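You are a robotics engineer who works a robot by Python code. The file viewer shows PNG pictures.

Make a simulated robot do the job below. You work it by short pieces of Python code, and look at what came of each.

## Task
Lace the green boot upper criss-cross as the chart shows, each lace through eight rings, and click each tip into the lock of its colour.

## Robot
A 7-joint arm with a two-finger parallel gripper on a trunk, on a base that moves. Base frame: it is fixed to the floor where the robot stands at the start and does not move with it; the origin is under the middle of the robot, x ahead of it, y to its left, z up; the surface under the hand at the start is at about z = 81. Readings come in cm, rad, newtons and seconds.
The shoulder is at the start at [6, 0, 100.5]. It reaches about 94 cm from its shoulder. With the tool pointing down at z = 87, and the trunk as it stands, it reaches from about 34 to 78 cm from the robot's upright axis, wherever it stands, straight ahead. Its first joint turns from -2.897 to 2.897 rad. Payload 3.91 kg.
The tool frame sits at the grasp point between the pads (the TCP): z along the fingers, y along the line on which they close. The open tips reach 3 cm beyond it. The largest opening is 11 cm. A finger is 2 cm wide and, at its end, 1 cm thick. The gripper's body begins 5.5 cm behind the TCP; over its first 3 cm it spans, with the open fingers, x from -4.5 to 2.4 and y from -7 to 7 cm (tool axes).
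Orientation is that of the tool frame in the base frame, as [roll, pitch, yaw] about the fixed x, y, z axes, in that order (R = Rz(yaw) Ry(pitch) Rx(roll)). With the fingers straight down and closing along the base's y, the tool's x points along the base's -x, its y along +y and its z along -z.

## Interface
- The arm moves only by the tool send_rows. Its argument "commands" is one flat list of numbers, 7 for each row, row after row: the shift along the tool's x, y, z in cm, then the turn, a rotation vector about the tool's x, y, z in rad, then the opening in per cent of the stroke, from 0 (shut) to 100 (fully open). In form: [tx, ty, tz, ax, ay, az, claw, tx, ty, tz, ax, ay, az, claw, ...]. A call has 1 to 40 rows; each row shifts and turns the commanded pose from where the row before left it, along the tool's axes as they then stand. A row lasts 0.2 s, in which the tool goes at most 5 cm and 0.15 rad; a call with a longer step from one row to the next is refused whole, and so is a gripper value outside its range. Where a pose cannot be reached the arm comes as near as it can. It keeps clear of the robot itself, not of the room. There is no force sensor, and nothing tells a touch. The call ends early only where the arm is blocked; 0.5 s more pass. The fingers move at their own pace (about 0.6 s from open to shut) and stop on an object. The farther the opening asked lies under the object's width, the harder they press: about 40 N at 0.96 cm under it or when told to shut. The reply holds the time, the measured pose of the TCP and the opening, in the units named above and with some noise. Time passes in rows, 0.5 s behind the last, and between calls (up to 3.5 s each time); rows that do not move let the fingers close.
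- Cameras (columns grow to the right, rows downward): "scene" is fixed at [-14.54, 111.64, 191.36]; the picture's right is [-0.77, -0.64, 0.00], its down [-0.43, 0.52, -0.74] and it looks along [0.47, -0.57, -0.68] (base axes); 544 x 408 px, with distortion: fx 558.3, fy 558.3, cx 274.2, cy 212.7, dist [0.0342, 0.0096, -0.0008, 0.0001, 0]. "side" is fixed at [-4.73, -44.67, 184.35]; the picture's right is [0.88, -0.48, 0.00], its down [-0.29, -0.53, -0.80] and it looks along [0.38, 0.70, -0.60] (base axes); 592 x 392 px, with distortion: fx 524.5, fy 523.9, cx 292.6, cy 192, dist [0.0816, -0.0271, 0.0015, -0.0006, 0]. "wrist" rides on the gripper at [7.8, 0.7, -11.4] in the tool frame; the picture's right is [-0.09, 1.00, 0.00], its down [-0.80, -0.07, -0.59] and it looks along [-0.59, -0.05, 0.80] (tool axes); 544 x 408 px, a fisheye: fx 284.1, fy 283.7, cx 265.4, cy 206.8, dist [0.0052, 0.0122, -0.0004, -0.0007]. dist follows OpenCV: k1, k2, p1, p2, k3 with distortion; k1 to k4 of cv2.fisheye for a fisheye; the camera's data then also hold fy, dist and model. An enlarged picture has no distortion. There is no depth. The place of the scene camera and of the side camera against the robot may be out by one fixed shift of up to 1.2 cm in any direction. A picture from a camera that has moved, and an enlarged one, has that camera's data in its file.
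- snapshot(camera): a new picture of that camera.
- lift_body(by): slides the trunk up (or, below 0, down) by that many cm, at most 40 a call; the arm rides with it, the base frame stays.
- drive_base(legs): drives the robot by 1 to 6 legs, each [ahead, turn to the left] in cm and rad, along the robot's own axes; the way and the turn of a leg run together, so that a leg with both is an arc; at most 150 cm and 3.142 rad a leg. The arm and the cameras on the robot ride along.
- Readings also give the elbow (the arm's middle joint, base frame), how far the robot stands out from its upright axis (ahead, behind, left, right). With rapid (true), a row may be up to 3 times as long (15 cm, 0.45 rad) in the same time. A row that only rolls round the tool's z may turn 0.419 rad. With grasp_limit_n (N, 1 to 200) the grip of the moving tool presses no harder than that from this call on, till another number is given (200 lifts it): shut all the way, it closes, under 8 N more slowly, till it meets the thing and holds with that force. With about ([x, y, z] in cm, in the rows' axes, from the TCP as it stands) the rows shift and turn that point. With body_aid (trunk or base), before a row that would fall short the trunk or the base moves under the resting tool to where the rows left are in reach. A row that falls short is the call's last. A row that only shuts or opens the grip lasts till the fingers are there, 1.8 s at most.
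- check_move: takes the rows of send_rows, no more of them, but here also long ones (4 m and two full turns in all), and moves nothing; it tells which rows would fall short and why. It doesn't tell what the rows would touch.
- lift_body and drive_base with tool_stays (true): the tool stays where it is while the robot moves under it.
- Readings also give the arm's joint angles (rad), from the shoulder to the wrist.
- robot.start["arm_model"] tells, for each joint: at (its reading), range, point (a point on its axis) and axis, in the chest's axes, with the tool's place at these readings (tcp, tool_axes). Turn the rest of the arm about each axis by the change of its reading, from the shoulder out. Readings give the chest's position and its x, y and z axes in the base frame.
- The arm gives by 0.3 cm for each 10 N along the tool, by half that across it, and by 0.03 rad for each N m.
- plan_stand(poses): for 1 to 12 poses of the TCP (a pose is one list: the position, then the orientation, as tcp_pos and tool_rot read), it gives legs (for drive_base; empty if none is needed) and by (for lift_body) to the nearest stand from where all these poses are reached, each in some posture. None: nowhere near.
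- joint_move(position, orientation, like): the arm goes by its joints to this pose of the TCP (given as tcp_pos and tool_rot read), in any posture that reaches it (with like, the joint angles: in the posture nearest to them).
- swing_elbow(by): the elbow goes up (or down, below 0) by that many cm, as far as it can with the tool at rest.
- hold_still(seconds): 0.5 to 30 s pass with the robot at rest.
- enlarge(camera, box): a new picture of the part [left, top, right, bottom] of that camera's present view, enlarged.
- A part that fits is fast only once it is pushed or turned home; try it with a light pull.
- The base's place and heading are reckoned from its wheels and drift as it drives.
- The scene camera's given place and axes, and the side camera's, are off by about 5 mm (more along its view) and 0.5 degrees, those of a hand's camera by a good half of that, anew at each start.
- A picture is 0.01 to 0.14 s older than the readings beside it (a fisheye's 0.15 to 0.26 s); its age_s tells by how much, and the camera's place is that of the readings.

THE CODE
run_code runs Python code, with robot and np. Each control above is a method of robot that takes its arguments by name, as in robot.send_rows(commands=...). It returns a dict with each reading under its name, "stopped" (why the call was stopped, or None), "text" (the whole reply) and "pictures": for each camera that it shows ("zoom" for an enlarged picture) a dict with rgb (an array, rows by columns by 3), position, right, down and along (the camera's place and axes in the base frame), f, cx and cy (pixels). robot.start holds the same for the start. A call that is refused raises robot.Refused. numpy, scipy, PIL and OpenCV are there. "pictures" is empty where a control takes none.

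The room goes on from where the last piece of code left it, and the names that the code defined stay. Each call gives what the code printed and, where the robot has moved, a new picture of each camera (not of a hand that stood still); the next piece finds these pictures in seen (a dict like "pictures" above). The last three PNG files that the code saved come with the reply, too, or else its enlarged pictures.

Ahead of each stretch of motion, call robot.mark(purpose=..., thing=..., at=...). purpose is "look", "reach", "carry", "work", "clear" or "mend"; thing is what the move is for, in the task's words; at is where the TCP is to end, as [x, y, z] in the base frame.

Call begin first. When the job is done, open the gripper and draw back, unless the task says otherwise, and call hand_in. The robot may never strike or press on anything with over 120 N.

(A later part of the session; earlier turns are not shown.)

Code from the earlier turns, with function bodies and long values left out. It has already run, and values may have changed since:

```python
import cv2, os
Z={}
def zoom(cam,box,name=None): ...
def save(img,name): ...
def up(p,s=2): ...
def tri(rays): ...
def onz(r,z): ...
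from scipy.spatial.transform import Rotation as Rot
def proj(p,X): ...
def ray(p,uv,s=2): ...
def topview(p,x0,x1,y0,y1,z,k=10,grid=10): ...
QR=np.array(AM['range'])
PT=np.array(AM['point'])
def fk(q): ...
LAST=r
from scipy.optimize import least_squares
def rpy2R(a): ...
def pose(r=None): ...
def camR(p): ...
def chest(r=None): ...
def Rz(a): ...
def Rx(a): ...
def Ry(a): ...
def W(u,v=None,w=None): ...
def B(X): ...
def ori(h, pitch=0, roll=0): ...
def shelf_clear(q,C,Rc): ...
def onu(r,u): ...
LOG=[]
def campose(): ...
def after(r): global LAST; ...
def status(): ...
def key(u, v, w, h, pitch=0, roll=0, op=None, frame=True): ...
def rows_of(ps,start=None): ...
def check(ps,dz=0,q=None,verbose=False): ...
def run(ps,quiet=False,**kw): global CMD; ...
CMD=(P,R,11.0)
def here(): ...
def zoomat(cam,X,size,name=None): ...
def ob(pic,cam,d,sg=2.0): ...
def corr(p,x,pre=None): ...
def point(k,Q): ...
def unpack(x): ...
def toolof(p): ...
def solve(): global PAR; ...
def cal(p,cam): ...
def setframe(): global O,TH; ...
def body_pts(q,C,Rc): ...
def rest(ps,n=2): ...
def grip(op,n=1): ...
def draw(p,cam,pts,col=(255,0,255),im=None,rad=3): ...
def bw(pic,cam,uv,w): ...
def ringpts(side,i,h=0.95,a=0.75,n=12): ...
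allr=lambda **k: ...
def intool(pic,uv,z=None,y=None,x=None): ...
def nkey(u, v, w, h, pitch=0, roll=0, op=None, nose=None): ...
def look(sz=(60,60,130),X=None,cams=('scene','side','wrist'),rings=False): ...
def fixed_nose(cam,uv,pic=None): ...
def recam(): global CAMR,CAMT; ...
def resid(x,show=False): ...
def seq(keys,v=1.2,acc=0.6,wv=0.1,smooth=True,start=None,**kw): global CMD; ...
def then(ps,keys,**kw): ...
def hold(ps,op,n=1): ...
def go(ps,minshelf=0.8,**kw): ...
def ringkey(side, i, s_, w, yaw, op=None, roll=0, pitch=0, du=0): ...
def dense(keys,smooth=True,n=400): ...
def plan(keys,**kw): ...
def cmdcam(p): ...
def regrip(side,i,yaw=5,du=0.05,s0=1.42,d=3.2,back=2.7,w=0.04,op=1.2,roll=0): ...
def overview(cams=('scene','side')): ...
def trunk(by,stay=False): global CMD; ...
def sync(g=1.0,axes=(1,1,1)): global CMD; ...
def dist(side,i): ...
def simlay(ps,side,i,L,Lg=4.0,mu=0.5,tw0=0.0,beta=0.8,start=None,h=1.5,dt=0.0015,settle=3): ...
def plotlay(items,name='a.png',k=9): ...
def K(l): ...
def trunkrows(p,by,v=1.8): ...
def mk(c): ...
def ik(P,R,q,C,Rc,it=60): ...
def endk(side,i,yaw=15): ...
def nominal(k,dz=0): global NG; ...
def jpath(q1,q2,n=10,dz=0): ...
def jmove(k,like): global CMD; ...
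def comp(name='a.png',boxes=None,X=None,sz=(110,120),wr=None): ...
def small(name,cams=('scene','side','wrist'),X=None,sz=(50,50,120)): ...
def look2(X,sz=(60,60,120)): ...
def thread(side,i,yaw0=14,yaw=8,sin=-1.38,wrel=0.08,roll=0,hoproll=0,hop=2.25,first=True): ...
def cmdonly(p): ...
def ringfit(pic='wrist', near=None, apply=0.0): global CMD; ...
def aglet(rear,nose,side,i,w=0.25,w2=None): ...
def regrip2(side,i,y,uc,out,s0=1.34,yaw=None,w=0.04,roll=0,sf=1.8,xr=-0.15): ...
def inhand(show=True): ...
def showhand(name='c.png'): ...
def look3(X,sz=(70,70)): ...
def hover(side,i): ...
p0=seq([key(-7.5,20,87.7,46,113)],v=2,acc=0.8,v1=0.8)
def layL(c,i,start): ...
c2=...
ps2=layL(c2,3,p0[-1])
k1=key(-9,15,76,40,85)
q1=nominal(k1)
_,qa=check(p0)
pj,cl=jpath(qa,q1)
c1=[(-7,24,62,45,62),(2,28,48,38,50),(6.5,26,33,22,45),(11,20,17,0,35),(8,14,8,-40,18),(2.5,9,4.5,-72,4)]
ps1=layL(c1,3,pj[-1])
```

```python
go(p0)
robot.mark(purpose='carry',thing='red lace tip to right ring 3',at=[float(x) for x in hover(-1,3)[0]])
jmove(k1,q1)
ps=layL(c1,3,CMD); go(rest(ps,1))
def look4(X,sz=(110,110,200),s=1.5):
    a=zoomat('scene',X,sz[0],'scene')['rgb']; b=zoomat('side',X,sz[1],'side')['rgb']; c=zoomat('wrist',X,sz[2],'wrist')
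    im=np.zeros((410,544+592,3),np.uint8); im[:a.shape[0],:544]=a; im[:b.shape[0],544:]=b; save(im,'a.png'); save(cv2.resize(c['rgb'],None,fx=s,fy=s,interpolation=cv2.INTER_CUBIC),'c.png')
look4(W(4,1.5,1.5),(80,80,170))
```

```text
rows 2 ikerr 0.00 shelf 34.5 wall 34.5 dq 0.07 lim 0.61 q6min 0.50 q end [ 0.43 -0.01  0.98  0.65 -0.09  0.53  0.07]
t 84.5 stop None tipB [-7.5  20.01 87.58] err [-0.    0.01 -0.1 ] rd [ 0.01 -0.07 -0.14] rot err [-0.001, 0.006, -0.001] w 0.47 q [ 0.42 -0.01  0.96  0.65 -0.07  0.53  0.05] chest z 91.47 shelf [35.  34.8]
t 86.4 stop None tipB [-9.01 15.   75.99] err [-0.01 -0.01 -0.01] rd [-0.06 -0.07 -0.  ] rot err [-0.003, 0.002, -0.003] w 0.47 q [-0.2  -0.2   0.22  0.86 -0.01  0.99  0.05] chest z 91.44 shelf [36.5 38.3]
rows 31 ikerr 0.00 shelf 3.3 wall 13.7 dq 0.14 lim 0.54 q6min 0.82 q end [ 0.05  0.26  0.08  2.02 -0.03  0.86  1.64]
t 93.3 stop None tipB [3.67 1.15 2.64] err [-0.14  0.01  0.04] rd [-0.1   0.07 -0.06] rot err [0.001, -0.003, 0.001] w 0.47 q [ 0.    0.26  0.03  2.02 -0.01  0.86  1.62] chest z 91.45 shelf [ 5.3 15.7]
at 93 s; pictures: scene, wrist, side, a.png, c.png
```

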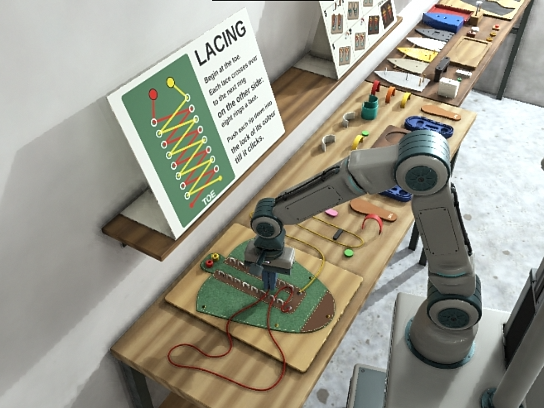

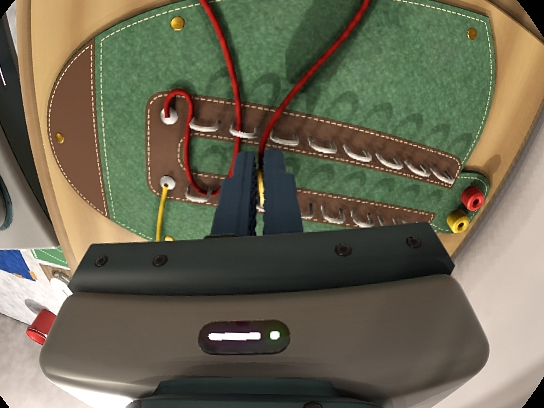

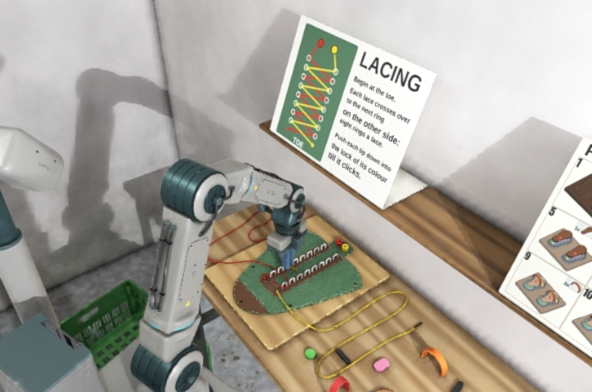

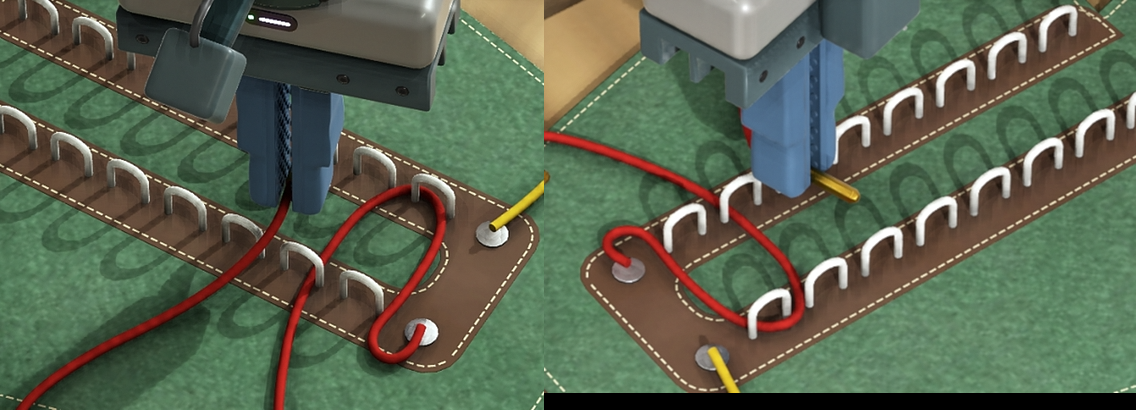

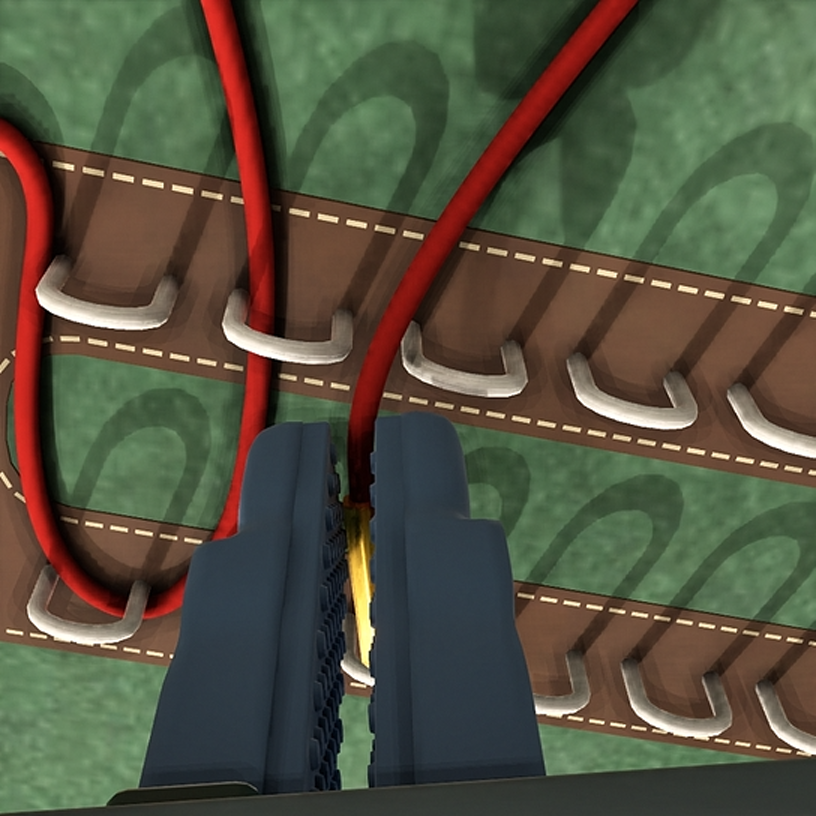

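```python
ringfit(apply=0.7)
def nose1(cam,uv):
    u=uv[0]-(544 if cam=='side' else 0); return fixed_nose(cam,(2*u+.5,2*uv[1]+.5))
t=nose1('side',(856,197)); nose1('side',(815,175))
def thread(side,i,yaw0=14,yaw=8,sin=-1.36,wrel=0.08,roll=0,hoproll=0,hop=2.25,du0=0,dw=0,wins=0.45,op=1.25):
    k=lambda s_,w_,y,o=None,r_=roll,d=0: ringkey(side,i,s_,w_,y,op=o,roll=r_,du=d)
    ps=seq([k(-3.45,1.3+dw,yaw0,d=du0),k(-3.3,wins+0.1+dw,yaw0,d=du0/2),k(-2.5,wins+dw,(yaw0+yaw)/2),k(sin,wrel+dw,yaw)],v=0.9,acc=0.4)
    ps=hold(rest(ps,1),0.95)
    ps=then(ps,[k(sin-0.15,1.0,yaw,None,(roll+hoproll)/2),k(-1.35,hop,yaw,None,hoproll),k(0,hop+0.1,yaw-2,op,hoproll),k(1.5,hop-0.1,yaw-3,op,hoproll)],v=1.2,acc=0.6)
    return rest(ps)
assert abs(t[2]-2.8)<0.35
robot.mark(purpose='work',thing='red lace tip through right ring 3',at=[float(x) for x in ringkey(-1,3,-1.38,0.08,8)[0]])
go(thread(-1,3,du0=-0.25,dw=max(0,t[2]-2.85))); look4(W(5,-1.5,0.5),(70,70,160),s=2)
```

```text
hand offset [-0.02  0.25] score 80 n 144
tool [-2.99  0.    2.74] boot [ 4.62 -1.54  2.86]
tool [-1.15  0.    2.76] boot [4.11 0.23 2.84]
rows 16 ikerr 0.00 shelf 4.6 wall 15.0 dq 0.03 lim 0.52 q6min 0.80 q end [ 0.07  0.26 -0.04  2.03  0.01  0.85  1.66]
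t 96.6 stop None tipB [ 5.01 -4.15  2.03] err [-0.1  -0.06 -0.12] rd [ 0.08 -0.2  -0.08] rot err [0.004, 0.001, -0.002] w 1.23 q [ 0.07  0.27 -0.05  2.03  0.02  0.85  1.65] chest z 91.45 shelf [ 4.8 15. ]
at 97 s; pictures: scene, wrist, side, a.png, c.png
```

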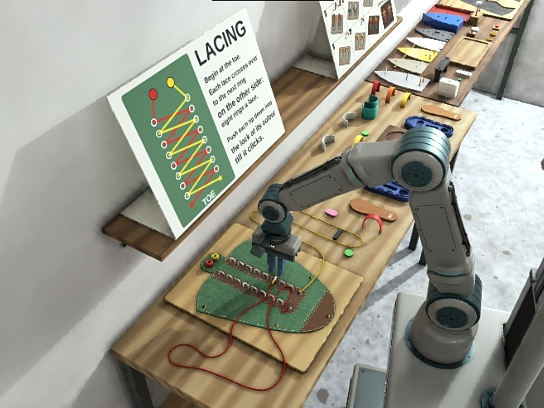

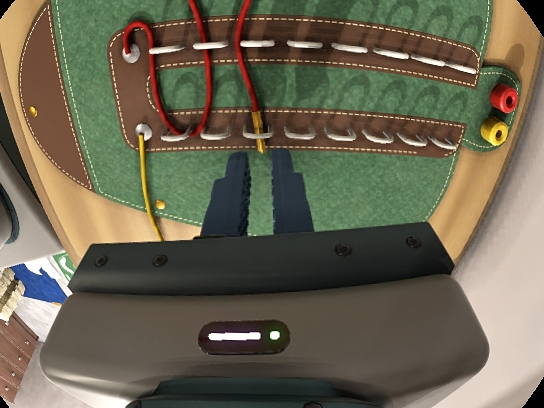

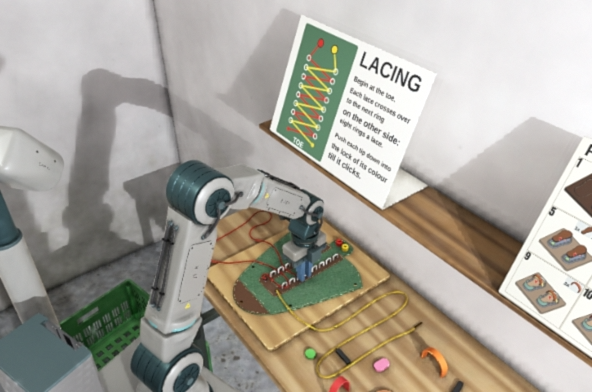

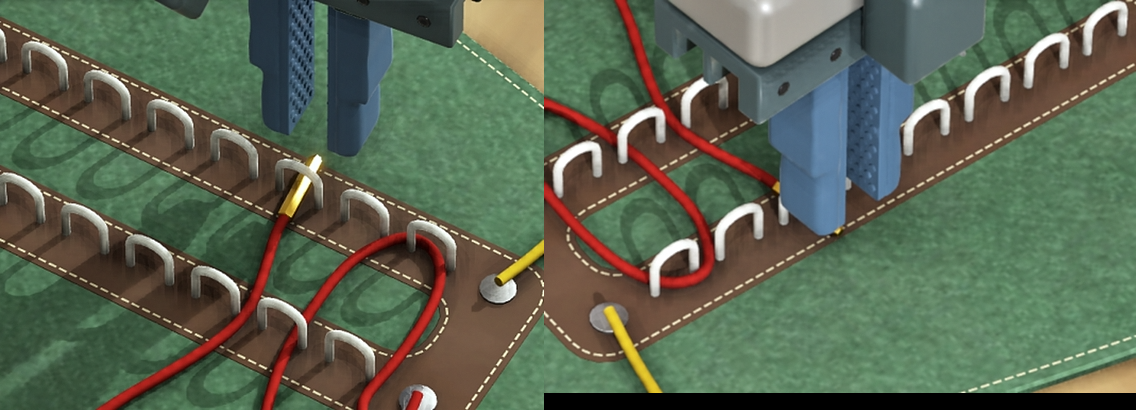

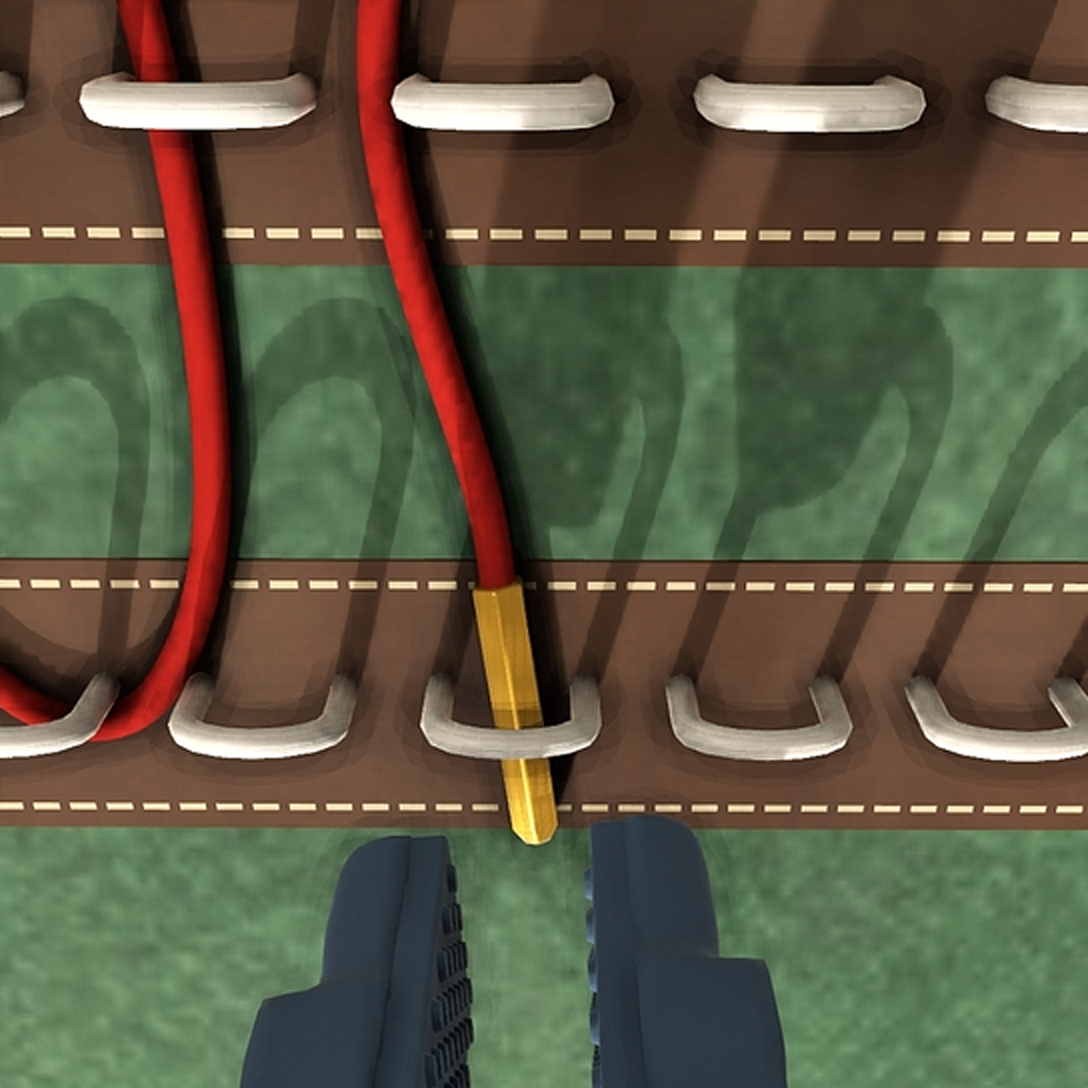

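```python
ringfit(apply=0.7); y,uc,out=aglet((498,585),(535,833),-1,3)
robot.mark(purpose='work',thing='red lace tip out of right ring 3',at=[float(x) for x in ringkey(-1,3,1.8,0.04,5)[0]])
go(regrip2(-1,3,y,uc,out,s0=1.4,w=0.08)); showhand()
pp=seq(K([(5.2,-8,1.2,-85,5),(4.5,-14,7,-78,18),(2,-20,22,-58,32),(-1,-20,50,-25,55),(-3,-16,78.5,-8,88)]),v=4.6,acc=0.9,wv=0.14,v1=0.6)
res,q=check(pp)
```

```text
hand offset [ 0.06 -0.03] score 110 n 133
rear [ 4.9  -1.43  0.25] nose [ 5.25 -4.11  0.25] len 2.71 yaw 7.4 du 0.06 out 1.52
rows 18 ikerr 0.00 shelf 5.2 wall 14.6 dq 0.03 lim 0.51 q6min 0.79 q end [ 0.07  0.3  -0.05  2.05  0.02  0.79  1.65]
t 101.6 stop None tipB [ 5.16 -4.48  0.06] err [-0.08 -0.09 -0.02] rd [-0.02 -0.09  0.09] rot err [0.002, -0.001, -0.001] w 0.44 q [ 0.11  0.3  -0.01  2.05  0.    0.8   1.66] chest z 91.48 shelf [ 5.9 14.9]
rows 22 ikerr 0.00 shelf 3.9 wall 14.9 dq 0.13 lim 0.50 q6min 0.80 q end [-0.31 -0.27 -0.24  0.83 -0.6   1.09  0.25]
at 102 s; pictures: scene, wrist, side, c.png
```

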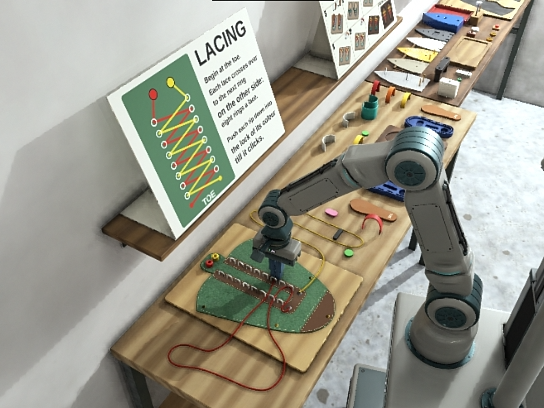

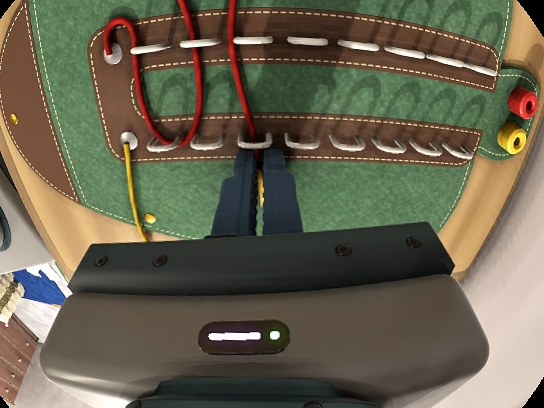

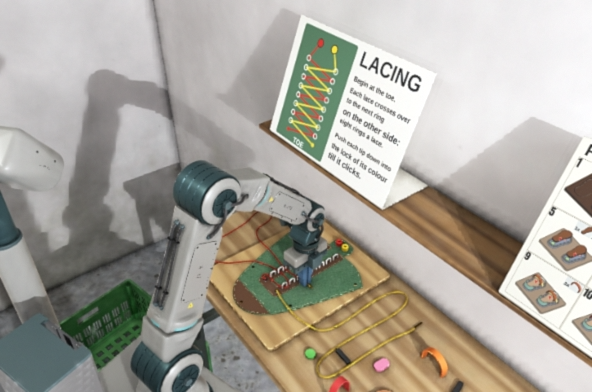

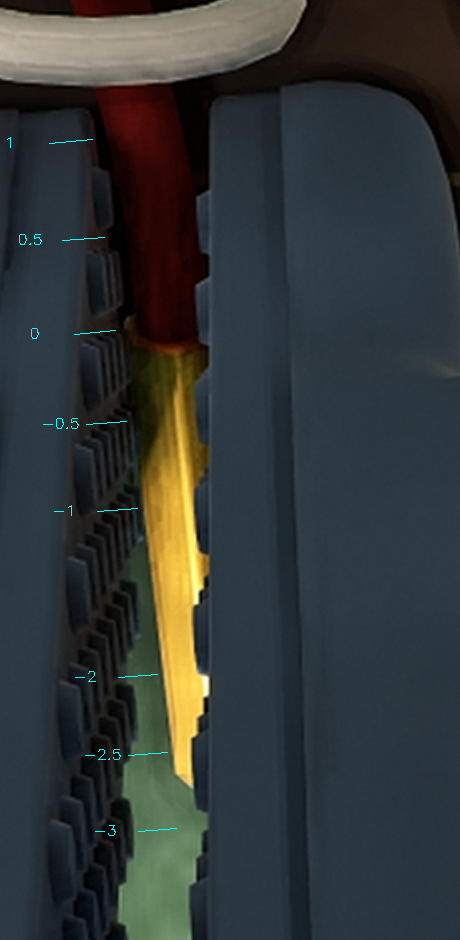

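```python
pp=seq(K([(5.2,-8,1.2,-85,5),(4.5,-14,7,-78,18),(2,-20,22,-55,30),(0,-21,50,-28,50),(-2,-18,79,-15,82)]),v=4.6,acc=0.9,wv=0.14,v1=0.6)
robot.mark(purpose='work',thing='pull red lace through right ring 3',at=[float(x) for x in pp[-1][0]])
go(rest(pp,1)); print(dist(-1,3)); look3(W(2,0,0))
```

```text
rows 24 ikerr 0.00 shelf 4.2 wall 14.9 dq 0.15 lim 0.38 q6min 0.80 q end [-0.16 -0.04 -0.37  0.42 -0.36  1.35  0.12]
t 106.9 stop None tipB [ -2.02 -18.05  78.96] err [-0.02 -0.03 -0.04] rd [0.07 0.14 0.  ] rot err [0.004, -0.001, -0.001] w 0.44 q [-0.14 -0.05 -0.32  0.45 -0.4   1.33  0.13] chest z 91.56 shelf [35.  35.2]
79.56223362743725
at 108 s; pictures: scene, wrist, side, a.png
```

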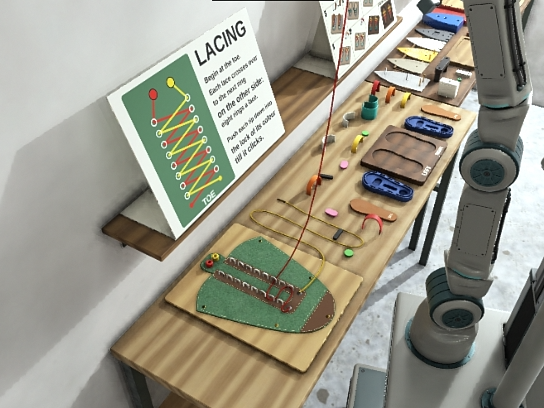

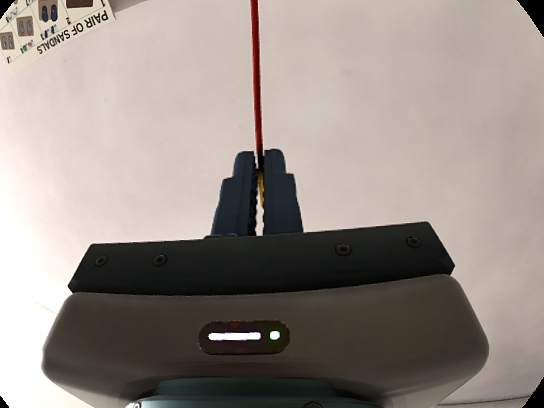

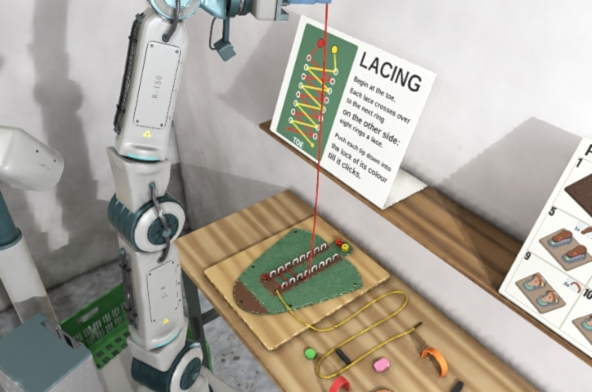

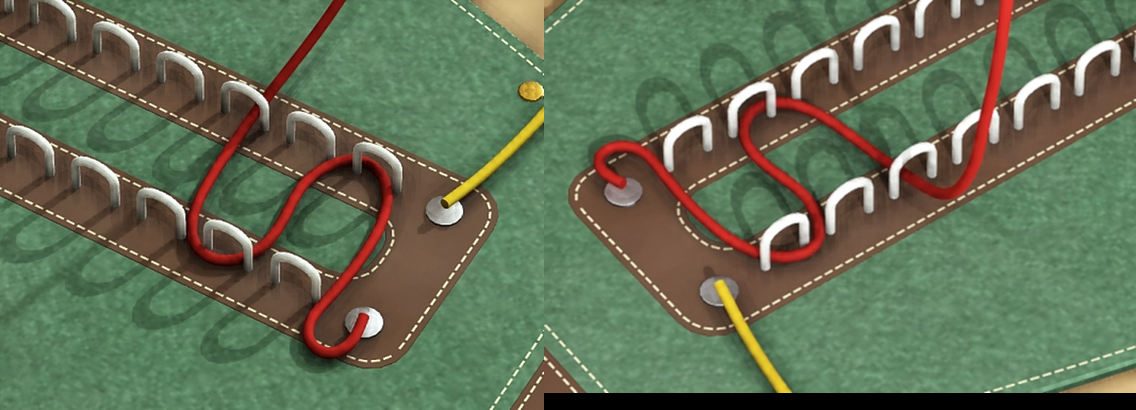

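```python
p0=seq([key(-3,-16,82.2,-15,92)],v=2,acc=0.8,v1=0.8)
def layR(c,i,start): return seq(K(c)+[hover(1,i)],v=4.5,acc=0.9,wv=0.145,start=start)
c1=[(-8,-8,72,-12,78),(-8,-14,60,-10,60),(2,-16,48,-3,50),(8,-16,34,5,48),(14,-15,15,15,40),(11,-13,7,45,20),(5,-9,4.5,72,4)]
c2=[(-10,-8,70,-12,76),(-9,-14,57,-10,58),(2,-16,43,-3,48),(8,-16,30,5,46),(14,-16,13,15,38),(9,-14,6,50,15),(5,-9,4.5,72,4)]
ps1=layR(c1,4,p0[-1]); ps2=layR(c2,4,p0[-1]); check(p0+ps1); check(p0+ps2)
plotlay([simlay(ps1,-1,3,83,start=p0[-1],mu=1.0,Lg=3.6),simlay(ps2,-1,3,83,start=p0[-1],mu=1.0,Lg=3.6)],k=6)
```

```text
rows 35 ikerr 0.00 shelf 1.3 wall 10.6 dq 0.28 lim 0.46 q6min 0.41 q end [-2.2  -0.57 -1.98  1.97 -0.61  1.02 -0.49]
rows 35 ikerr 0.00 shelf 2.1 wall 11.5 dq 0.30 lim 0.46 q6min 0.39 q end [-2.18 -0.59 -1.95  1.97 -0.64  1.04 -0.46]
at 108 s; pictures: a.png
```

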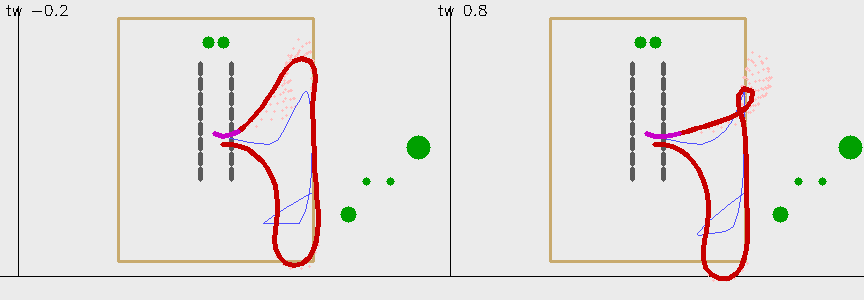

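```python
def akey(u,v,w,pitch,az=0):
    # heading such that the wrist stays in the shoulder's vertical plane of azimuth az
    sh=B(chest()[0]+chest()[1]@PT[1]); a=np.radians(az); lat=-(u-sh[0])*np.sin(a)+(v-sh[1])*np.cos(a)
    return key(u,v,w,az+np.degrees(np.arcsin(np.clip(lat/(23.5*np.sin(np.radians(pitch))),-0.9,0.9))),pitch)
def nominal(k,dz=0):
    C,Rc=chest(); C=C+[0,0,dz]; wr=Rc.T@(k[0]-20.5*k[1][:,2]-C)-PT[1]; a=-np.arctan2(wr[1],wr[0]); best=None
    Pl=Rc.T@(k[0]-C); Rl=Rc.T@k[1]
    def f(x):
        p,R,_,_=fk(np.r_[x[:2],0,x[2:]]); return np.r_[(p-Pl)/20,Rot.from_matrix(Rl@R.T).as_rotvec()]
    for q7 in (0,1.5,-1.5):
        s_=least_squares(f,[a,0.0,1.3,0,1.0,q7],bounds=(np.delete(QR[:,0],2),np.delete(QR[:,1],2))); q=np.r_[s_.x[:2],0,s_.x[2:]]
        if s_.cost<1e-6 and q[5]>0 and (best is None or abs(q[6])+abs(q[4])<abs(best[6])+abs(best[4])): best=q
    return best
k1=akey(-7,-8,72,72); q1=nominal(k1); _,qa=check(p0); pj,cl=jpath(qa,q1); print(q1,cl,np.array([B(p[0]+3*p[1][:,2]) for p in pj[::2]]))
ks=[akey(-7.5,-14,60,55),akey(2,-16,48,48),akey(7.5,-16,34,48),key(13,-15,15,15,38),key(11,-13,7,45,20),key(5,-9,4.5,72,4),hover(1,4)]
ps1=seq(ks,v=4.5,acc=0.9,wv=0.145,start=pj[-1]); res,q=check(ps1,q=q1)
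plotlay([simlay(pj+[pj[-1]]*2+ps1,-1,3,83,start=p0[-1],mu=1.0,Lg=3.6)],k=5)
```

```text
rows 3 ikerr 0.00 shelf 35.3 wall 35.7 dq 0.12 lim 0.46 q6min 1.14 q end [-0.16 -0.14 -0.14  0.61 -0.66  1.14  0.27]
[ 0.3  -0.31  0.    0.88  0.18  1.33 -0.1 ] 36.24582762831632 [[ -3.   -15.9   81.86]
 [ -3.21 -15.03  79.61]
 [ -4.11 -13.07  76.47]
 [ -5.59 -10.41  73.75]
 [ -6.81  -8.33  72.21]]
rows 28 ikerr 0.00 shelf 2.2 wall 10.7 dq 0.36 lim 0.46 q6min 0.47 q end [-0.06  0.3  -0.12  1.97  0.05  0.88 -1.08]
at 108 s; pictures: a.png
```

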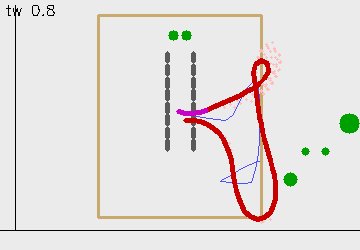

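```python
go(p0); look3(W(2,0,0)); os.replace('a.png','b.png')
robot.mark(purpose='carry',thing='red lace tip to left ring 4',at=[float(x) for x in hover(1,4)[0]])
jmove(k1,q1)
ks=[akey(-7,-12.5,61,55),akey(2,-15.5,49,48),akey(7.5,-16,35,48),key(12.5,-14,16,15,38),key(12,-11,7.5,45,20),key(5.3,-8,4.5,72,4),hover(1,4)]
go(rest(seq(ks,v=4.5,acc=0.9,wv=0.145),1)); look4(W(6.5,-1.5,1.5),(80,110,170))
```

```text
rows 3 ikerr 0.00 shelf 35.3 wall 35.7 dq 0.12 lim 0.46 q6min 1.14 q end [-0.16 -0.14 -0.14  0.61 -0.66  1.14  0.27]
t 110.0 stop None tipB [ -2.92 -15.91  82.32] err [0.08 0.08 0.12] rd [-0.04  0.05  0.07] rot err [-0.002, -0.001, -0.0] w 0.44 q [-0.15 -0.14 -0.13  0.61 -0.65  1.14  0.26] chest z 91.56 shelf [36.3 36.8]
t 112.4 stop None tipB [-7.16 -8.   71.9 ] err [-0.15 -0.01 -0.09] rd [ 0.05  0.08 -0.1 ] rot err [-0.002, 0.002, 0.001] w 0.44 q [ 0.28 -0.31 -0.    0.87  0.17  1.33 -0.09] chest z 91.35 shelf [39.  39.8]
rows 29 ikerr 0.00 shelf 1.5 wall 9.8 dq 0.32 lim 0.47 q6min 0.50 q end [-0.07  0.3  -0.14  1.96  0.05  0.88 -1.09]
t 118.8 stop None tipB [ 6.28 -1.33  2.36] err [-0.03 -0.19 -0.24] rd [-0.21  0.08 -0.22] rot err [-0.0, -0.005, 0.003] w 0.44 q [-0.07  0.3  -0.14  1.97  0.06  0.87 -1.09] chest z 91.35 shelf [ 3.7 13.3]
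at 119 s; pictures: scene, wrist, side, b.png, a.png, c.png
```

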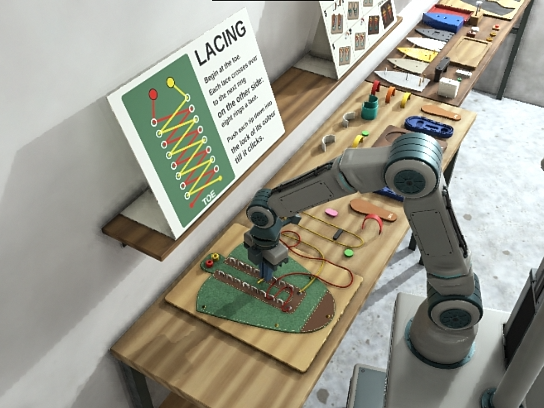

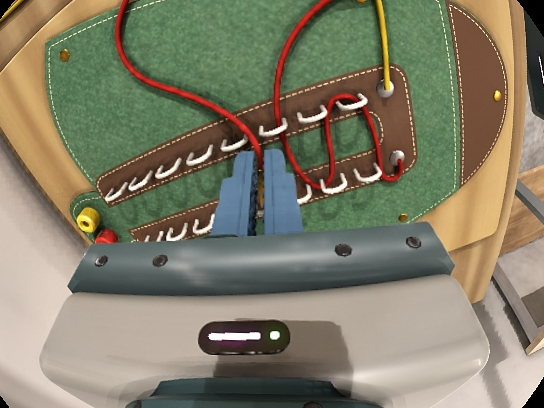

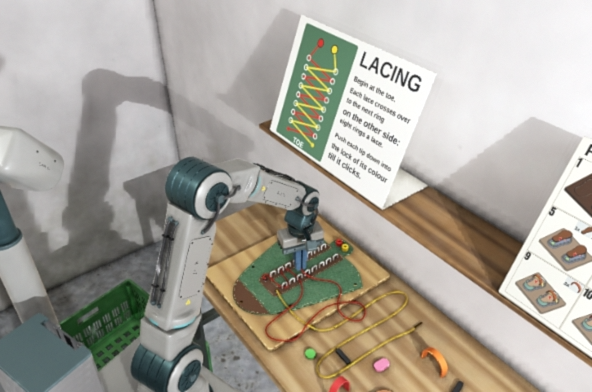

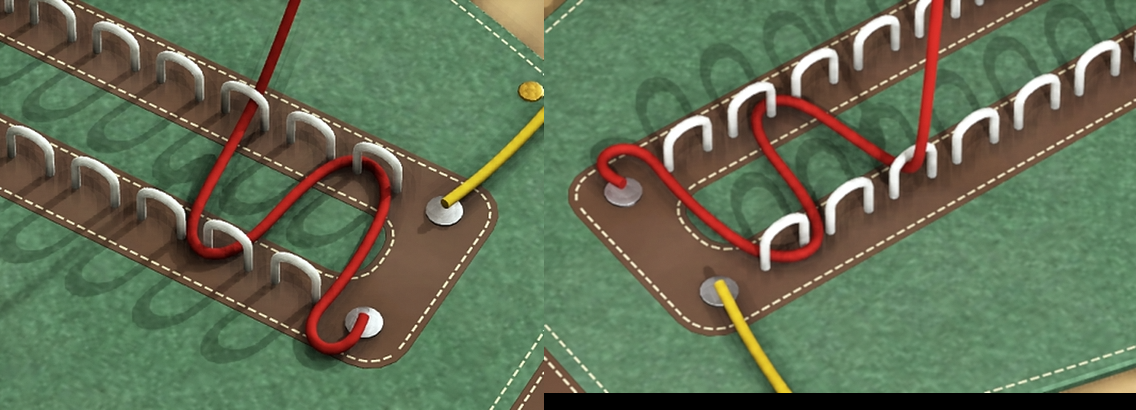

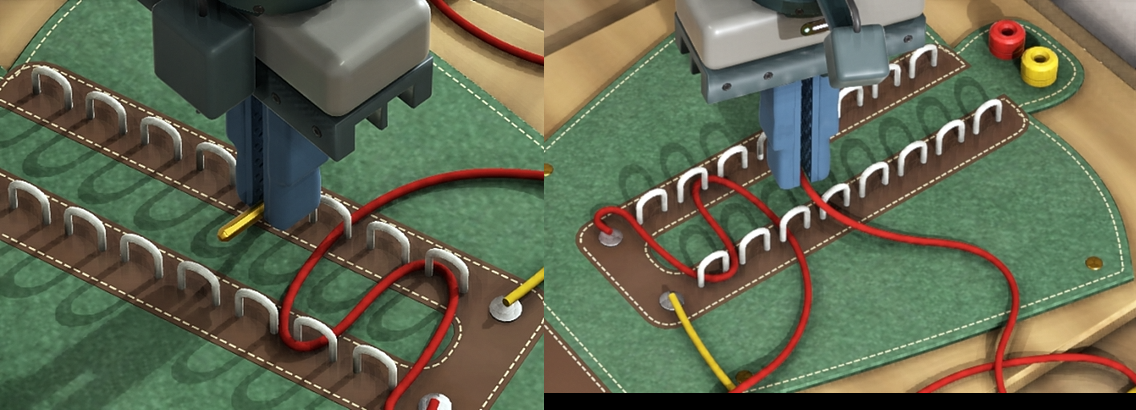

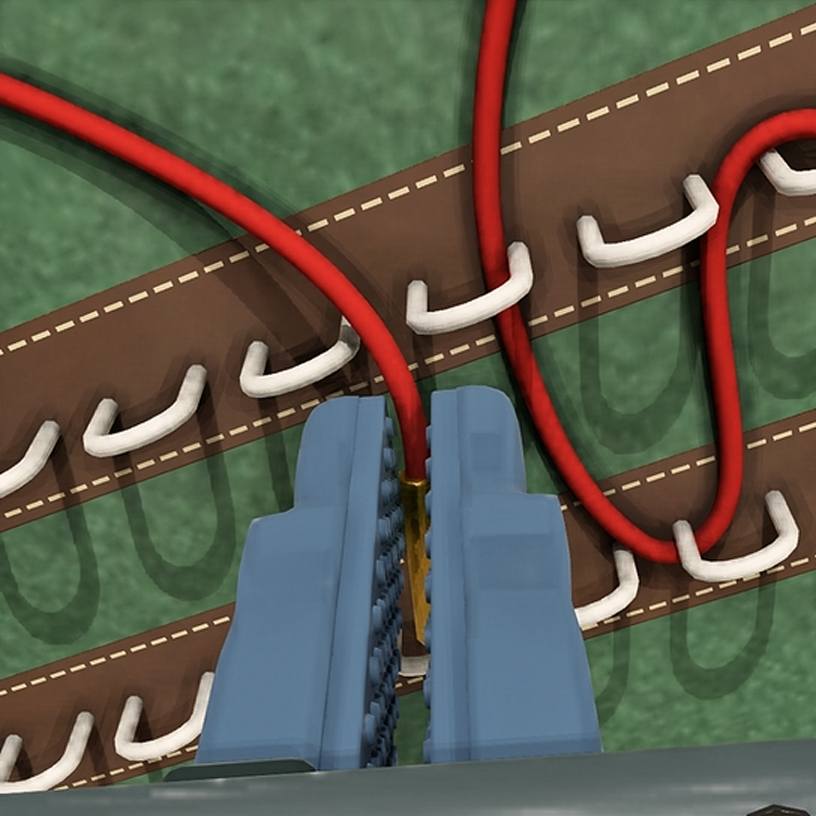

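```python
sync(0.85,(0,0,1)); ringfit(apply=0.7)
def bw15(uv,w): return bw(Z['wrist_fit'],'wrist',(uv[0]/1.5*2,uv[1]/1.5*2),w)
print(bw15((400,400),2.6),bw15((365,335),2.5),bw15((310,262),2.2))
t=nose1('scene',(221,236))
robot.mark(purpose='work',thing='red lace tip through left ring 4',at=[float(x) for x in ringkey(1,4,-1.38,0.08,8)[0]])
def thread(side,i,yaw0=14,yaw=8,sin=-1.36,wrel=0.08,roll=0,hoproll=0,hop=2.25,du0=0,dw=0,wins=0.45,op=1.25):
    k=lambda s_,w_,y,o=None,r_=roll,d=0: ringkey(side,i,s_,w_,y,op=o,roll=r_,du=d)
    ps=seq([k(-3.55,1.9+dw,yaw0,d=du0),k(-3.45,0.85+dw,yaw0,d=du0),k(-3.25,wins+0.05+dw,yaw0),k(-2.5,wins+dw,(yaw0+yaw)/2),k(sin,wrel+dw,yaw)],v=0.9,acc=0.4)
    ps=hold(rest(ps,1),0.95)
    ps=then(ps,[k(sin-0.15,1.0,yaw,None,(roll+hoproll)/2),k(-1.35,hop,yaw,None,hoproll),k(0,hop+0.1,yaw-2,op,hoproll),k(1.5,hop-0.1,yaw-3,op,hoproll)],v=1.2,acc=0.6)
    return rest(ps)
assert abs(t[2]-2.75)<0.3
go(thread(1,4,du0=-0.75)); look4(W(7.5,1.5,0.5),(70,70,160),s=2)
```

```text
hand offset [-0.04 -0.09] score 100 n 144
[ 6.1 -2.2  2.6] [ 6.19 -3.12  2.5 ] [ 6.51 -4.11  2.2 ]
tool [-2.9   0.    2.81] boot [7.08 1.57 2.6 ]
rows 16 ikerr 0.00 shelf 2.6 wall 12.5 dq 0.03 lim 0.57 q6min 0.83 q end [-0.12  0.37 -0.08  1.87  0.03  0.91 -1.16]
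t 122.6 stop None tipB [7.69 4.07 2.22] err [ 0.08 -0.02  0.07] rd [0.06 0.07 0.01] rot err [-0.001, -0.001, 0.003] w 1.46 q [-0.11  0.37 -0.07  1.87  0.04  0.9  -1.16] chest z 91.35 shelf [ 2.6 12.5]
at 123 s; pictures: scene, wrist, side, a.png, c.png
```

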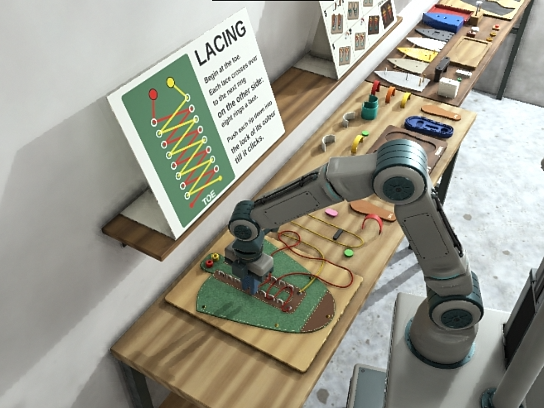

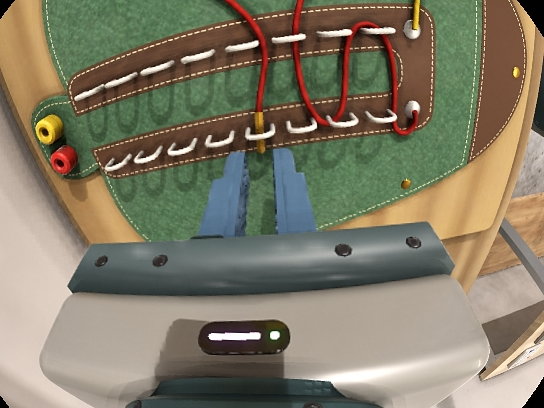

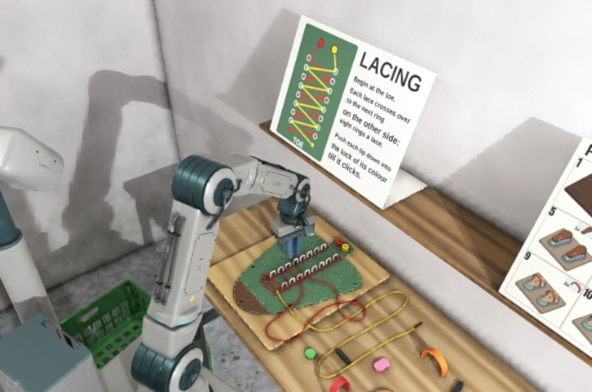

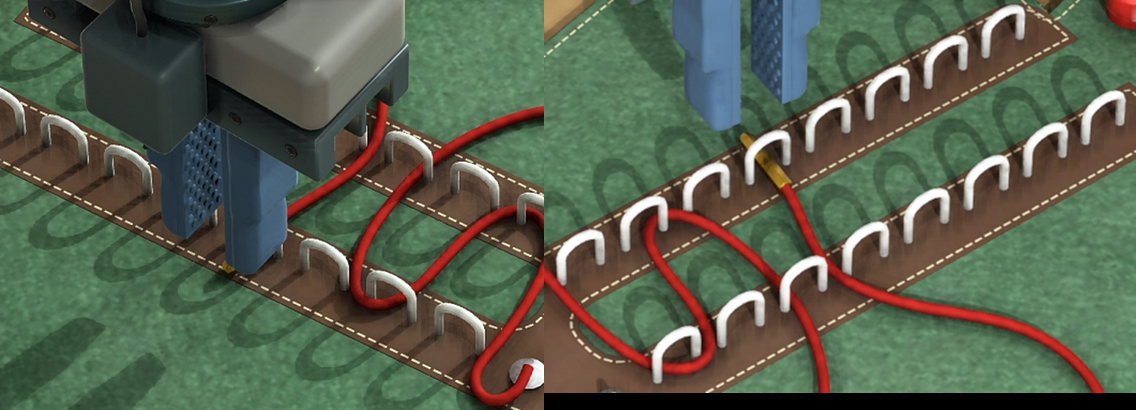

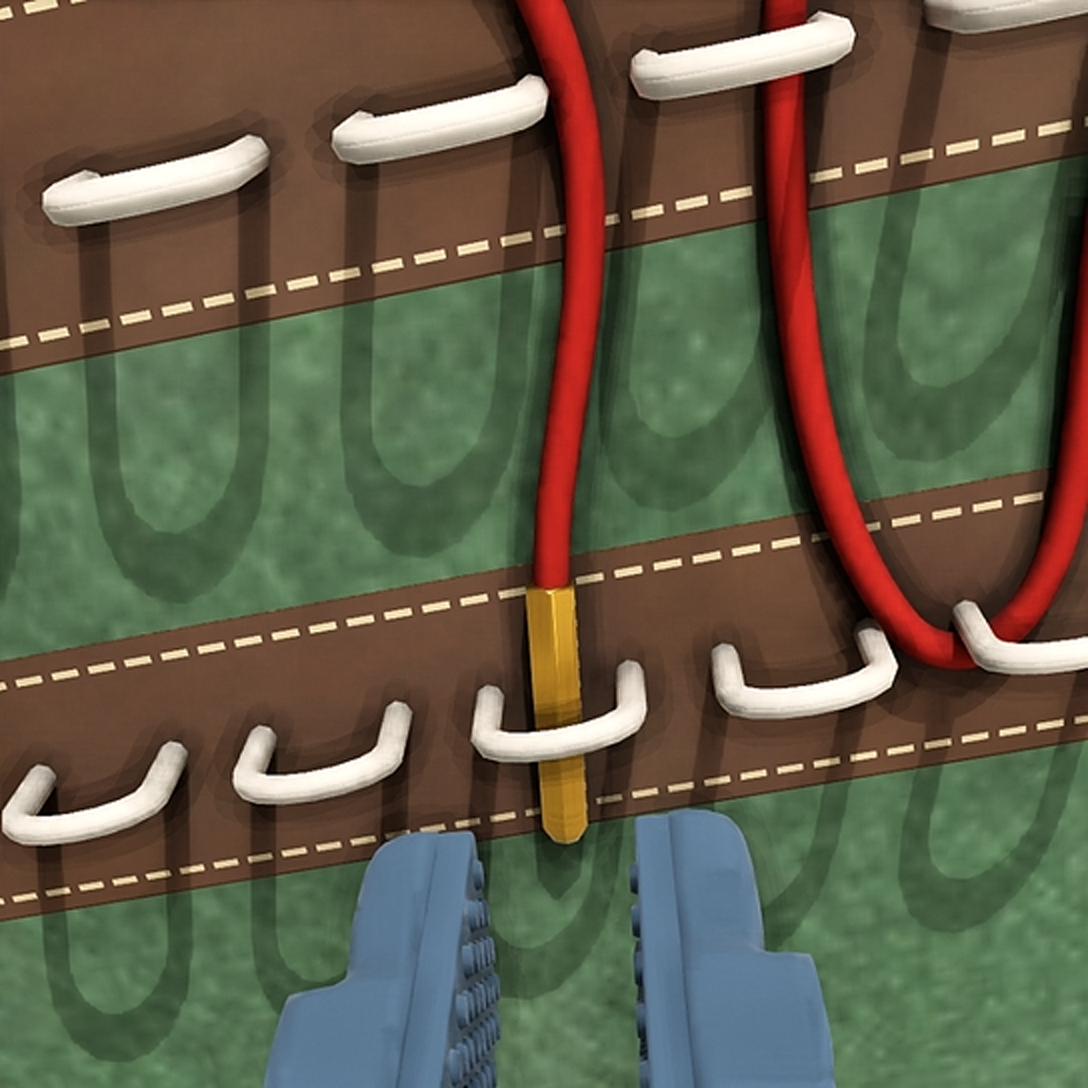

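```python
ringfit(apply=0.7); y,uc,out=aglet((550,584),(565,831),1,4)
robot.mark(purpose='work',thing='red lace tip out of left ring 4',at=[float(x) for x in ringkey(1,4,1.8,0.04,5)[0]])
go(regrip2(1,4,y,uc,out,s0=1.4,w=0.06)); showhand()
assert 0.38<LAST['width']<0.52
def topkey(side,i,D,u,v,pitch,az):
    w=1.3+np.sqrt(D**2-(u-(i-1)*2.495)**2-(v-side*2.6)**2); return akey(u,v,w,pitch,az)
pp=seq(K([(7.7,8,1.2,85,5),(6,15,7,80,18),(2,22,22,68,33)])+[akey(-2,24,48,52,35),topkey(1,4,75.2,-4,19,80,35)],v=4.6,acc=0.7,wv=0.14,v1=0.5)
robot.mark(purpose='work',thing='pull red lace through left ring 4',at=[float(x) for x in pp[-1][0]])
go(rest(pp,1)); print(dist(1,4)); look3(W(4,0,0))
```

```text
hand offset [0.1  0.04] score 130 n 129
rear [7.37 1.5  0.25] nose [7.71 4.16 0.25] len 2.68 yaw 7.3 du 0.02 out 1.56
rows 18 ikerr 0.00 shelf 3.1 wall 12.2 dq 0.02 lim 0.67 q6min 0.85 q end [-0.11  0.4  -0.07  1.89  0.03  0.86 -1.16]
t 128.2 stop None tipB [7.68 4.56 0.36] err [-0.01  0.16  0.3 ] rd [-0.13  0.11  0.16] rot err [-0.002, -0.002, -0.001] w 0.45 q [-0.11  0.4  -0.06  1.89  0.03  0.86 -1.15] chest z 91.35 shelf [ 4.1 12.5]
rows 24 ikerr 0.00 shelf 2.8 wall 12.5 dq 0.10 lim 0.65 q6min 0.82 q end [-0.16 -0.01  0.15  0.68  0.34  1.1  -0.21]
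t 133.5 stop None tipB [-3.93 19.08 74.07] err [0.07 0.08 0.28] rd [-0.1   0.04  0.16] rot err [0.0, -0.001, 0.002] w 0.38 q [-0.14 -0.01  0.17  0.67  0.33  1.1  -0.2 ] chest z 91.35 shelf [28.8 30.6]
75.22282219845391
at 134 s; pictures: scene, wrist, side, c.png, a.png
```

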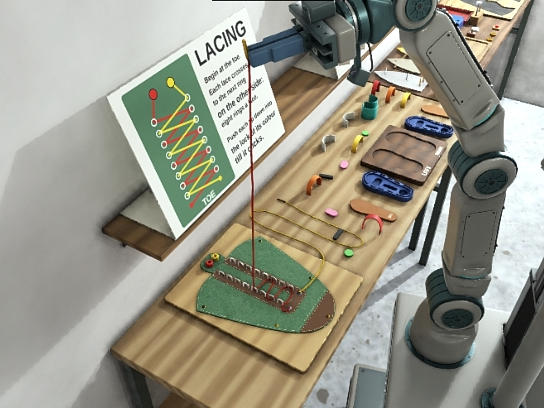

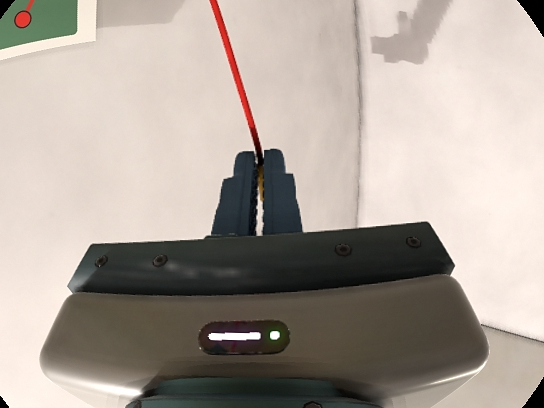

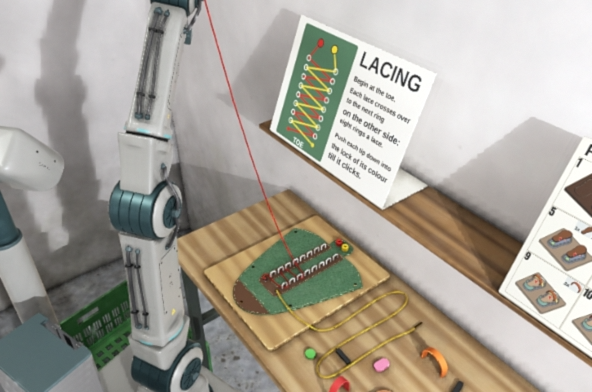

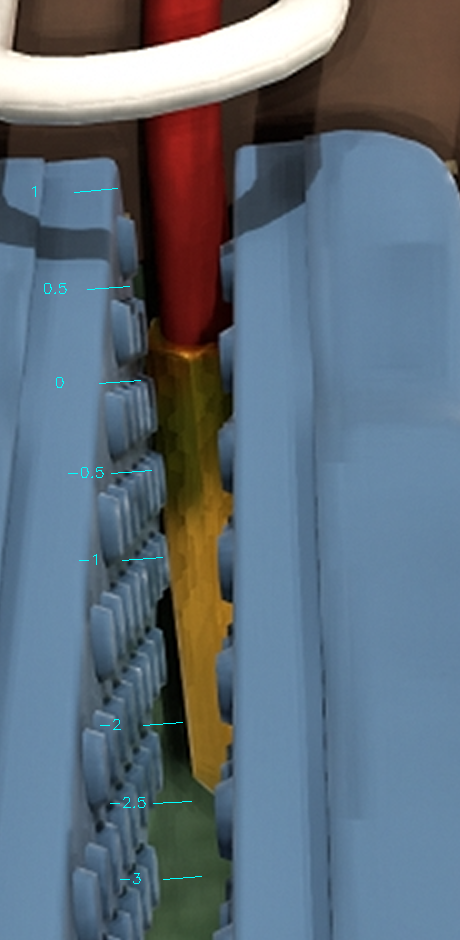

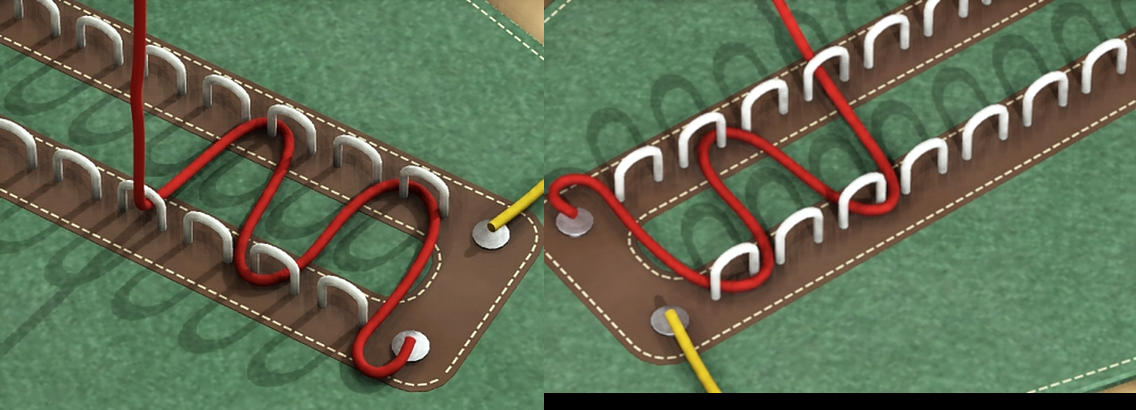

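```python
showhand(); P,R=CMD[:2]
p=zoomat('scene',P+2.75*R[:,2]-R[:,0],50,'scene')
save(draw(p,'scene',[P+R@np.array(x) for x in [(-2.84,0,2.75),(-1,0,2.75),(-1,1.2,3),(1,1.2,3),(1,0,2.75)]]),'a.png')
print(np.array([[l[0][2] for l in LOG[-6:]]]))
```

```text
[[163.39 154.05  86.6   86.38  84.44 155.69]]
at 136 s; pictures: c.png, a.png
```

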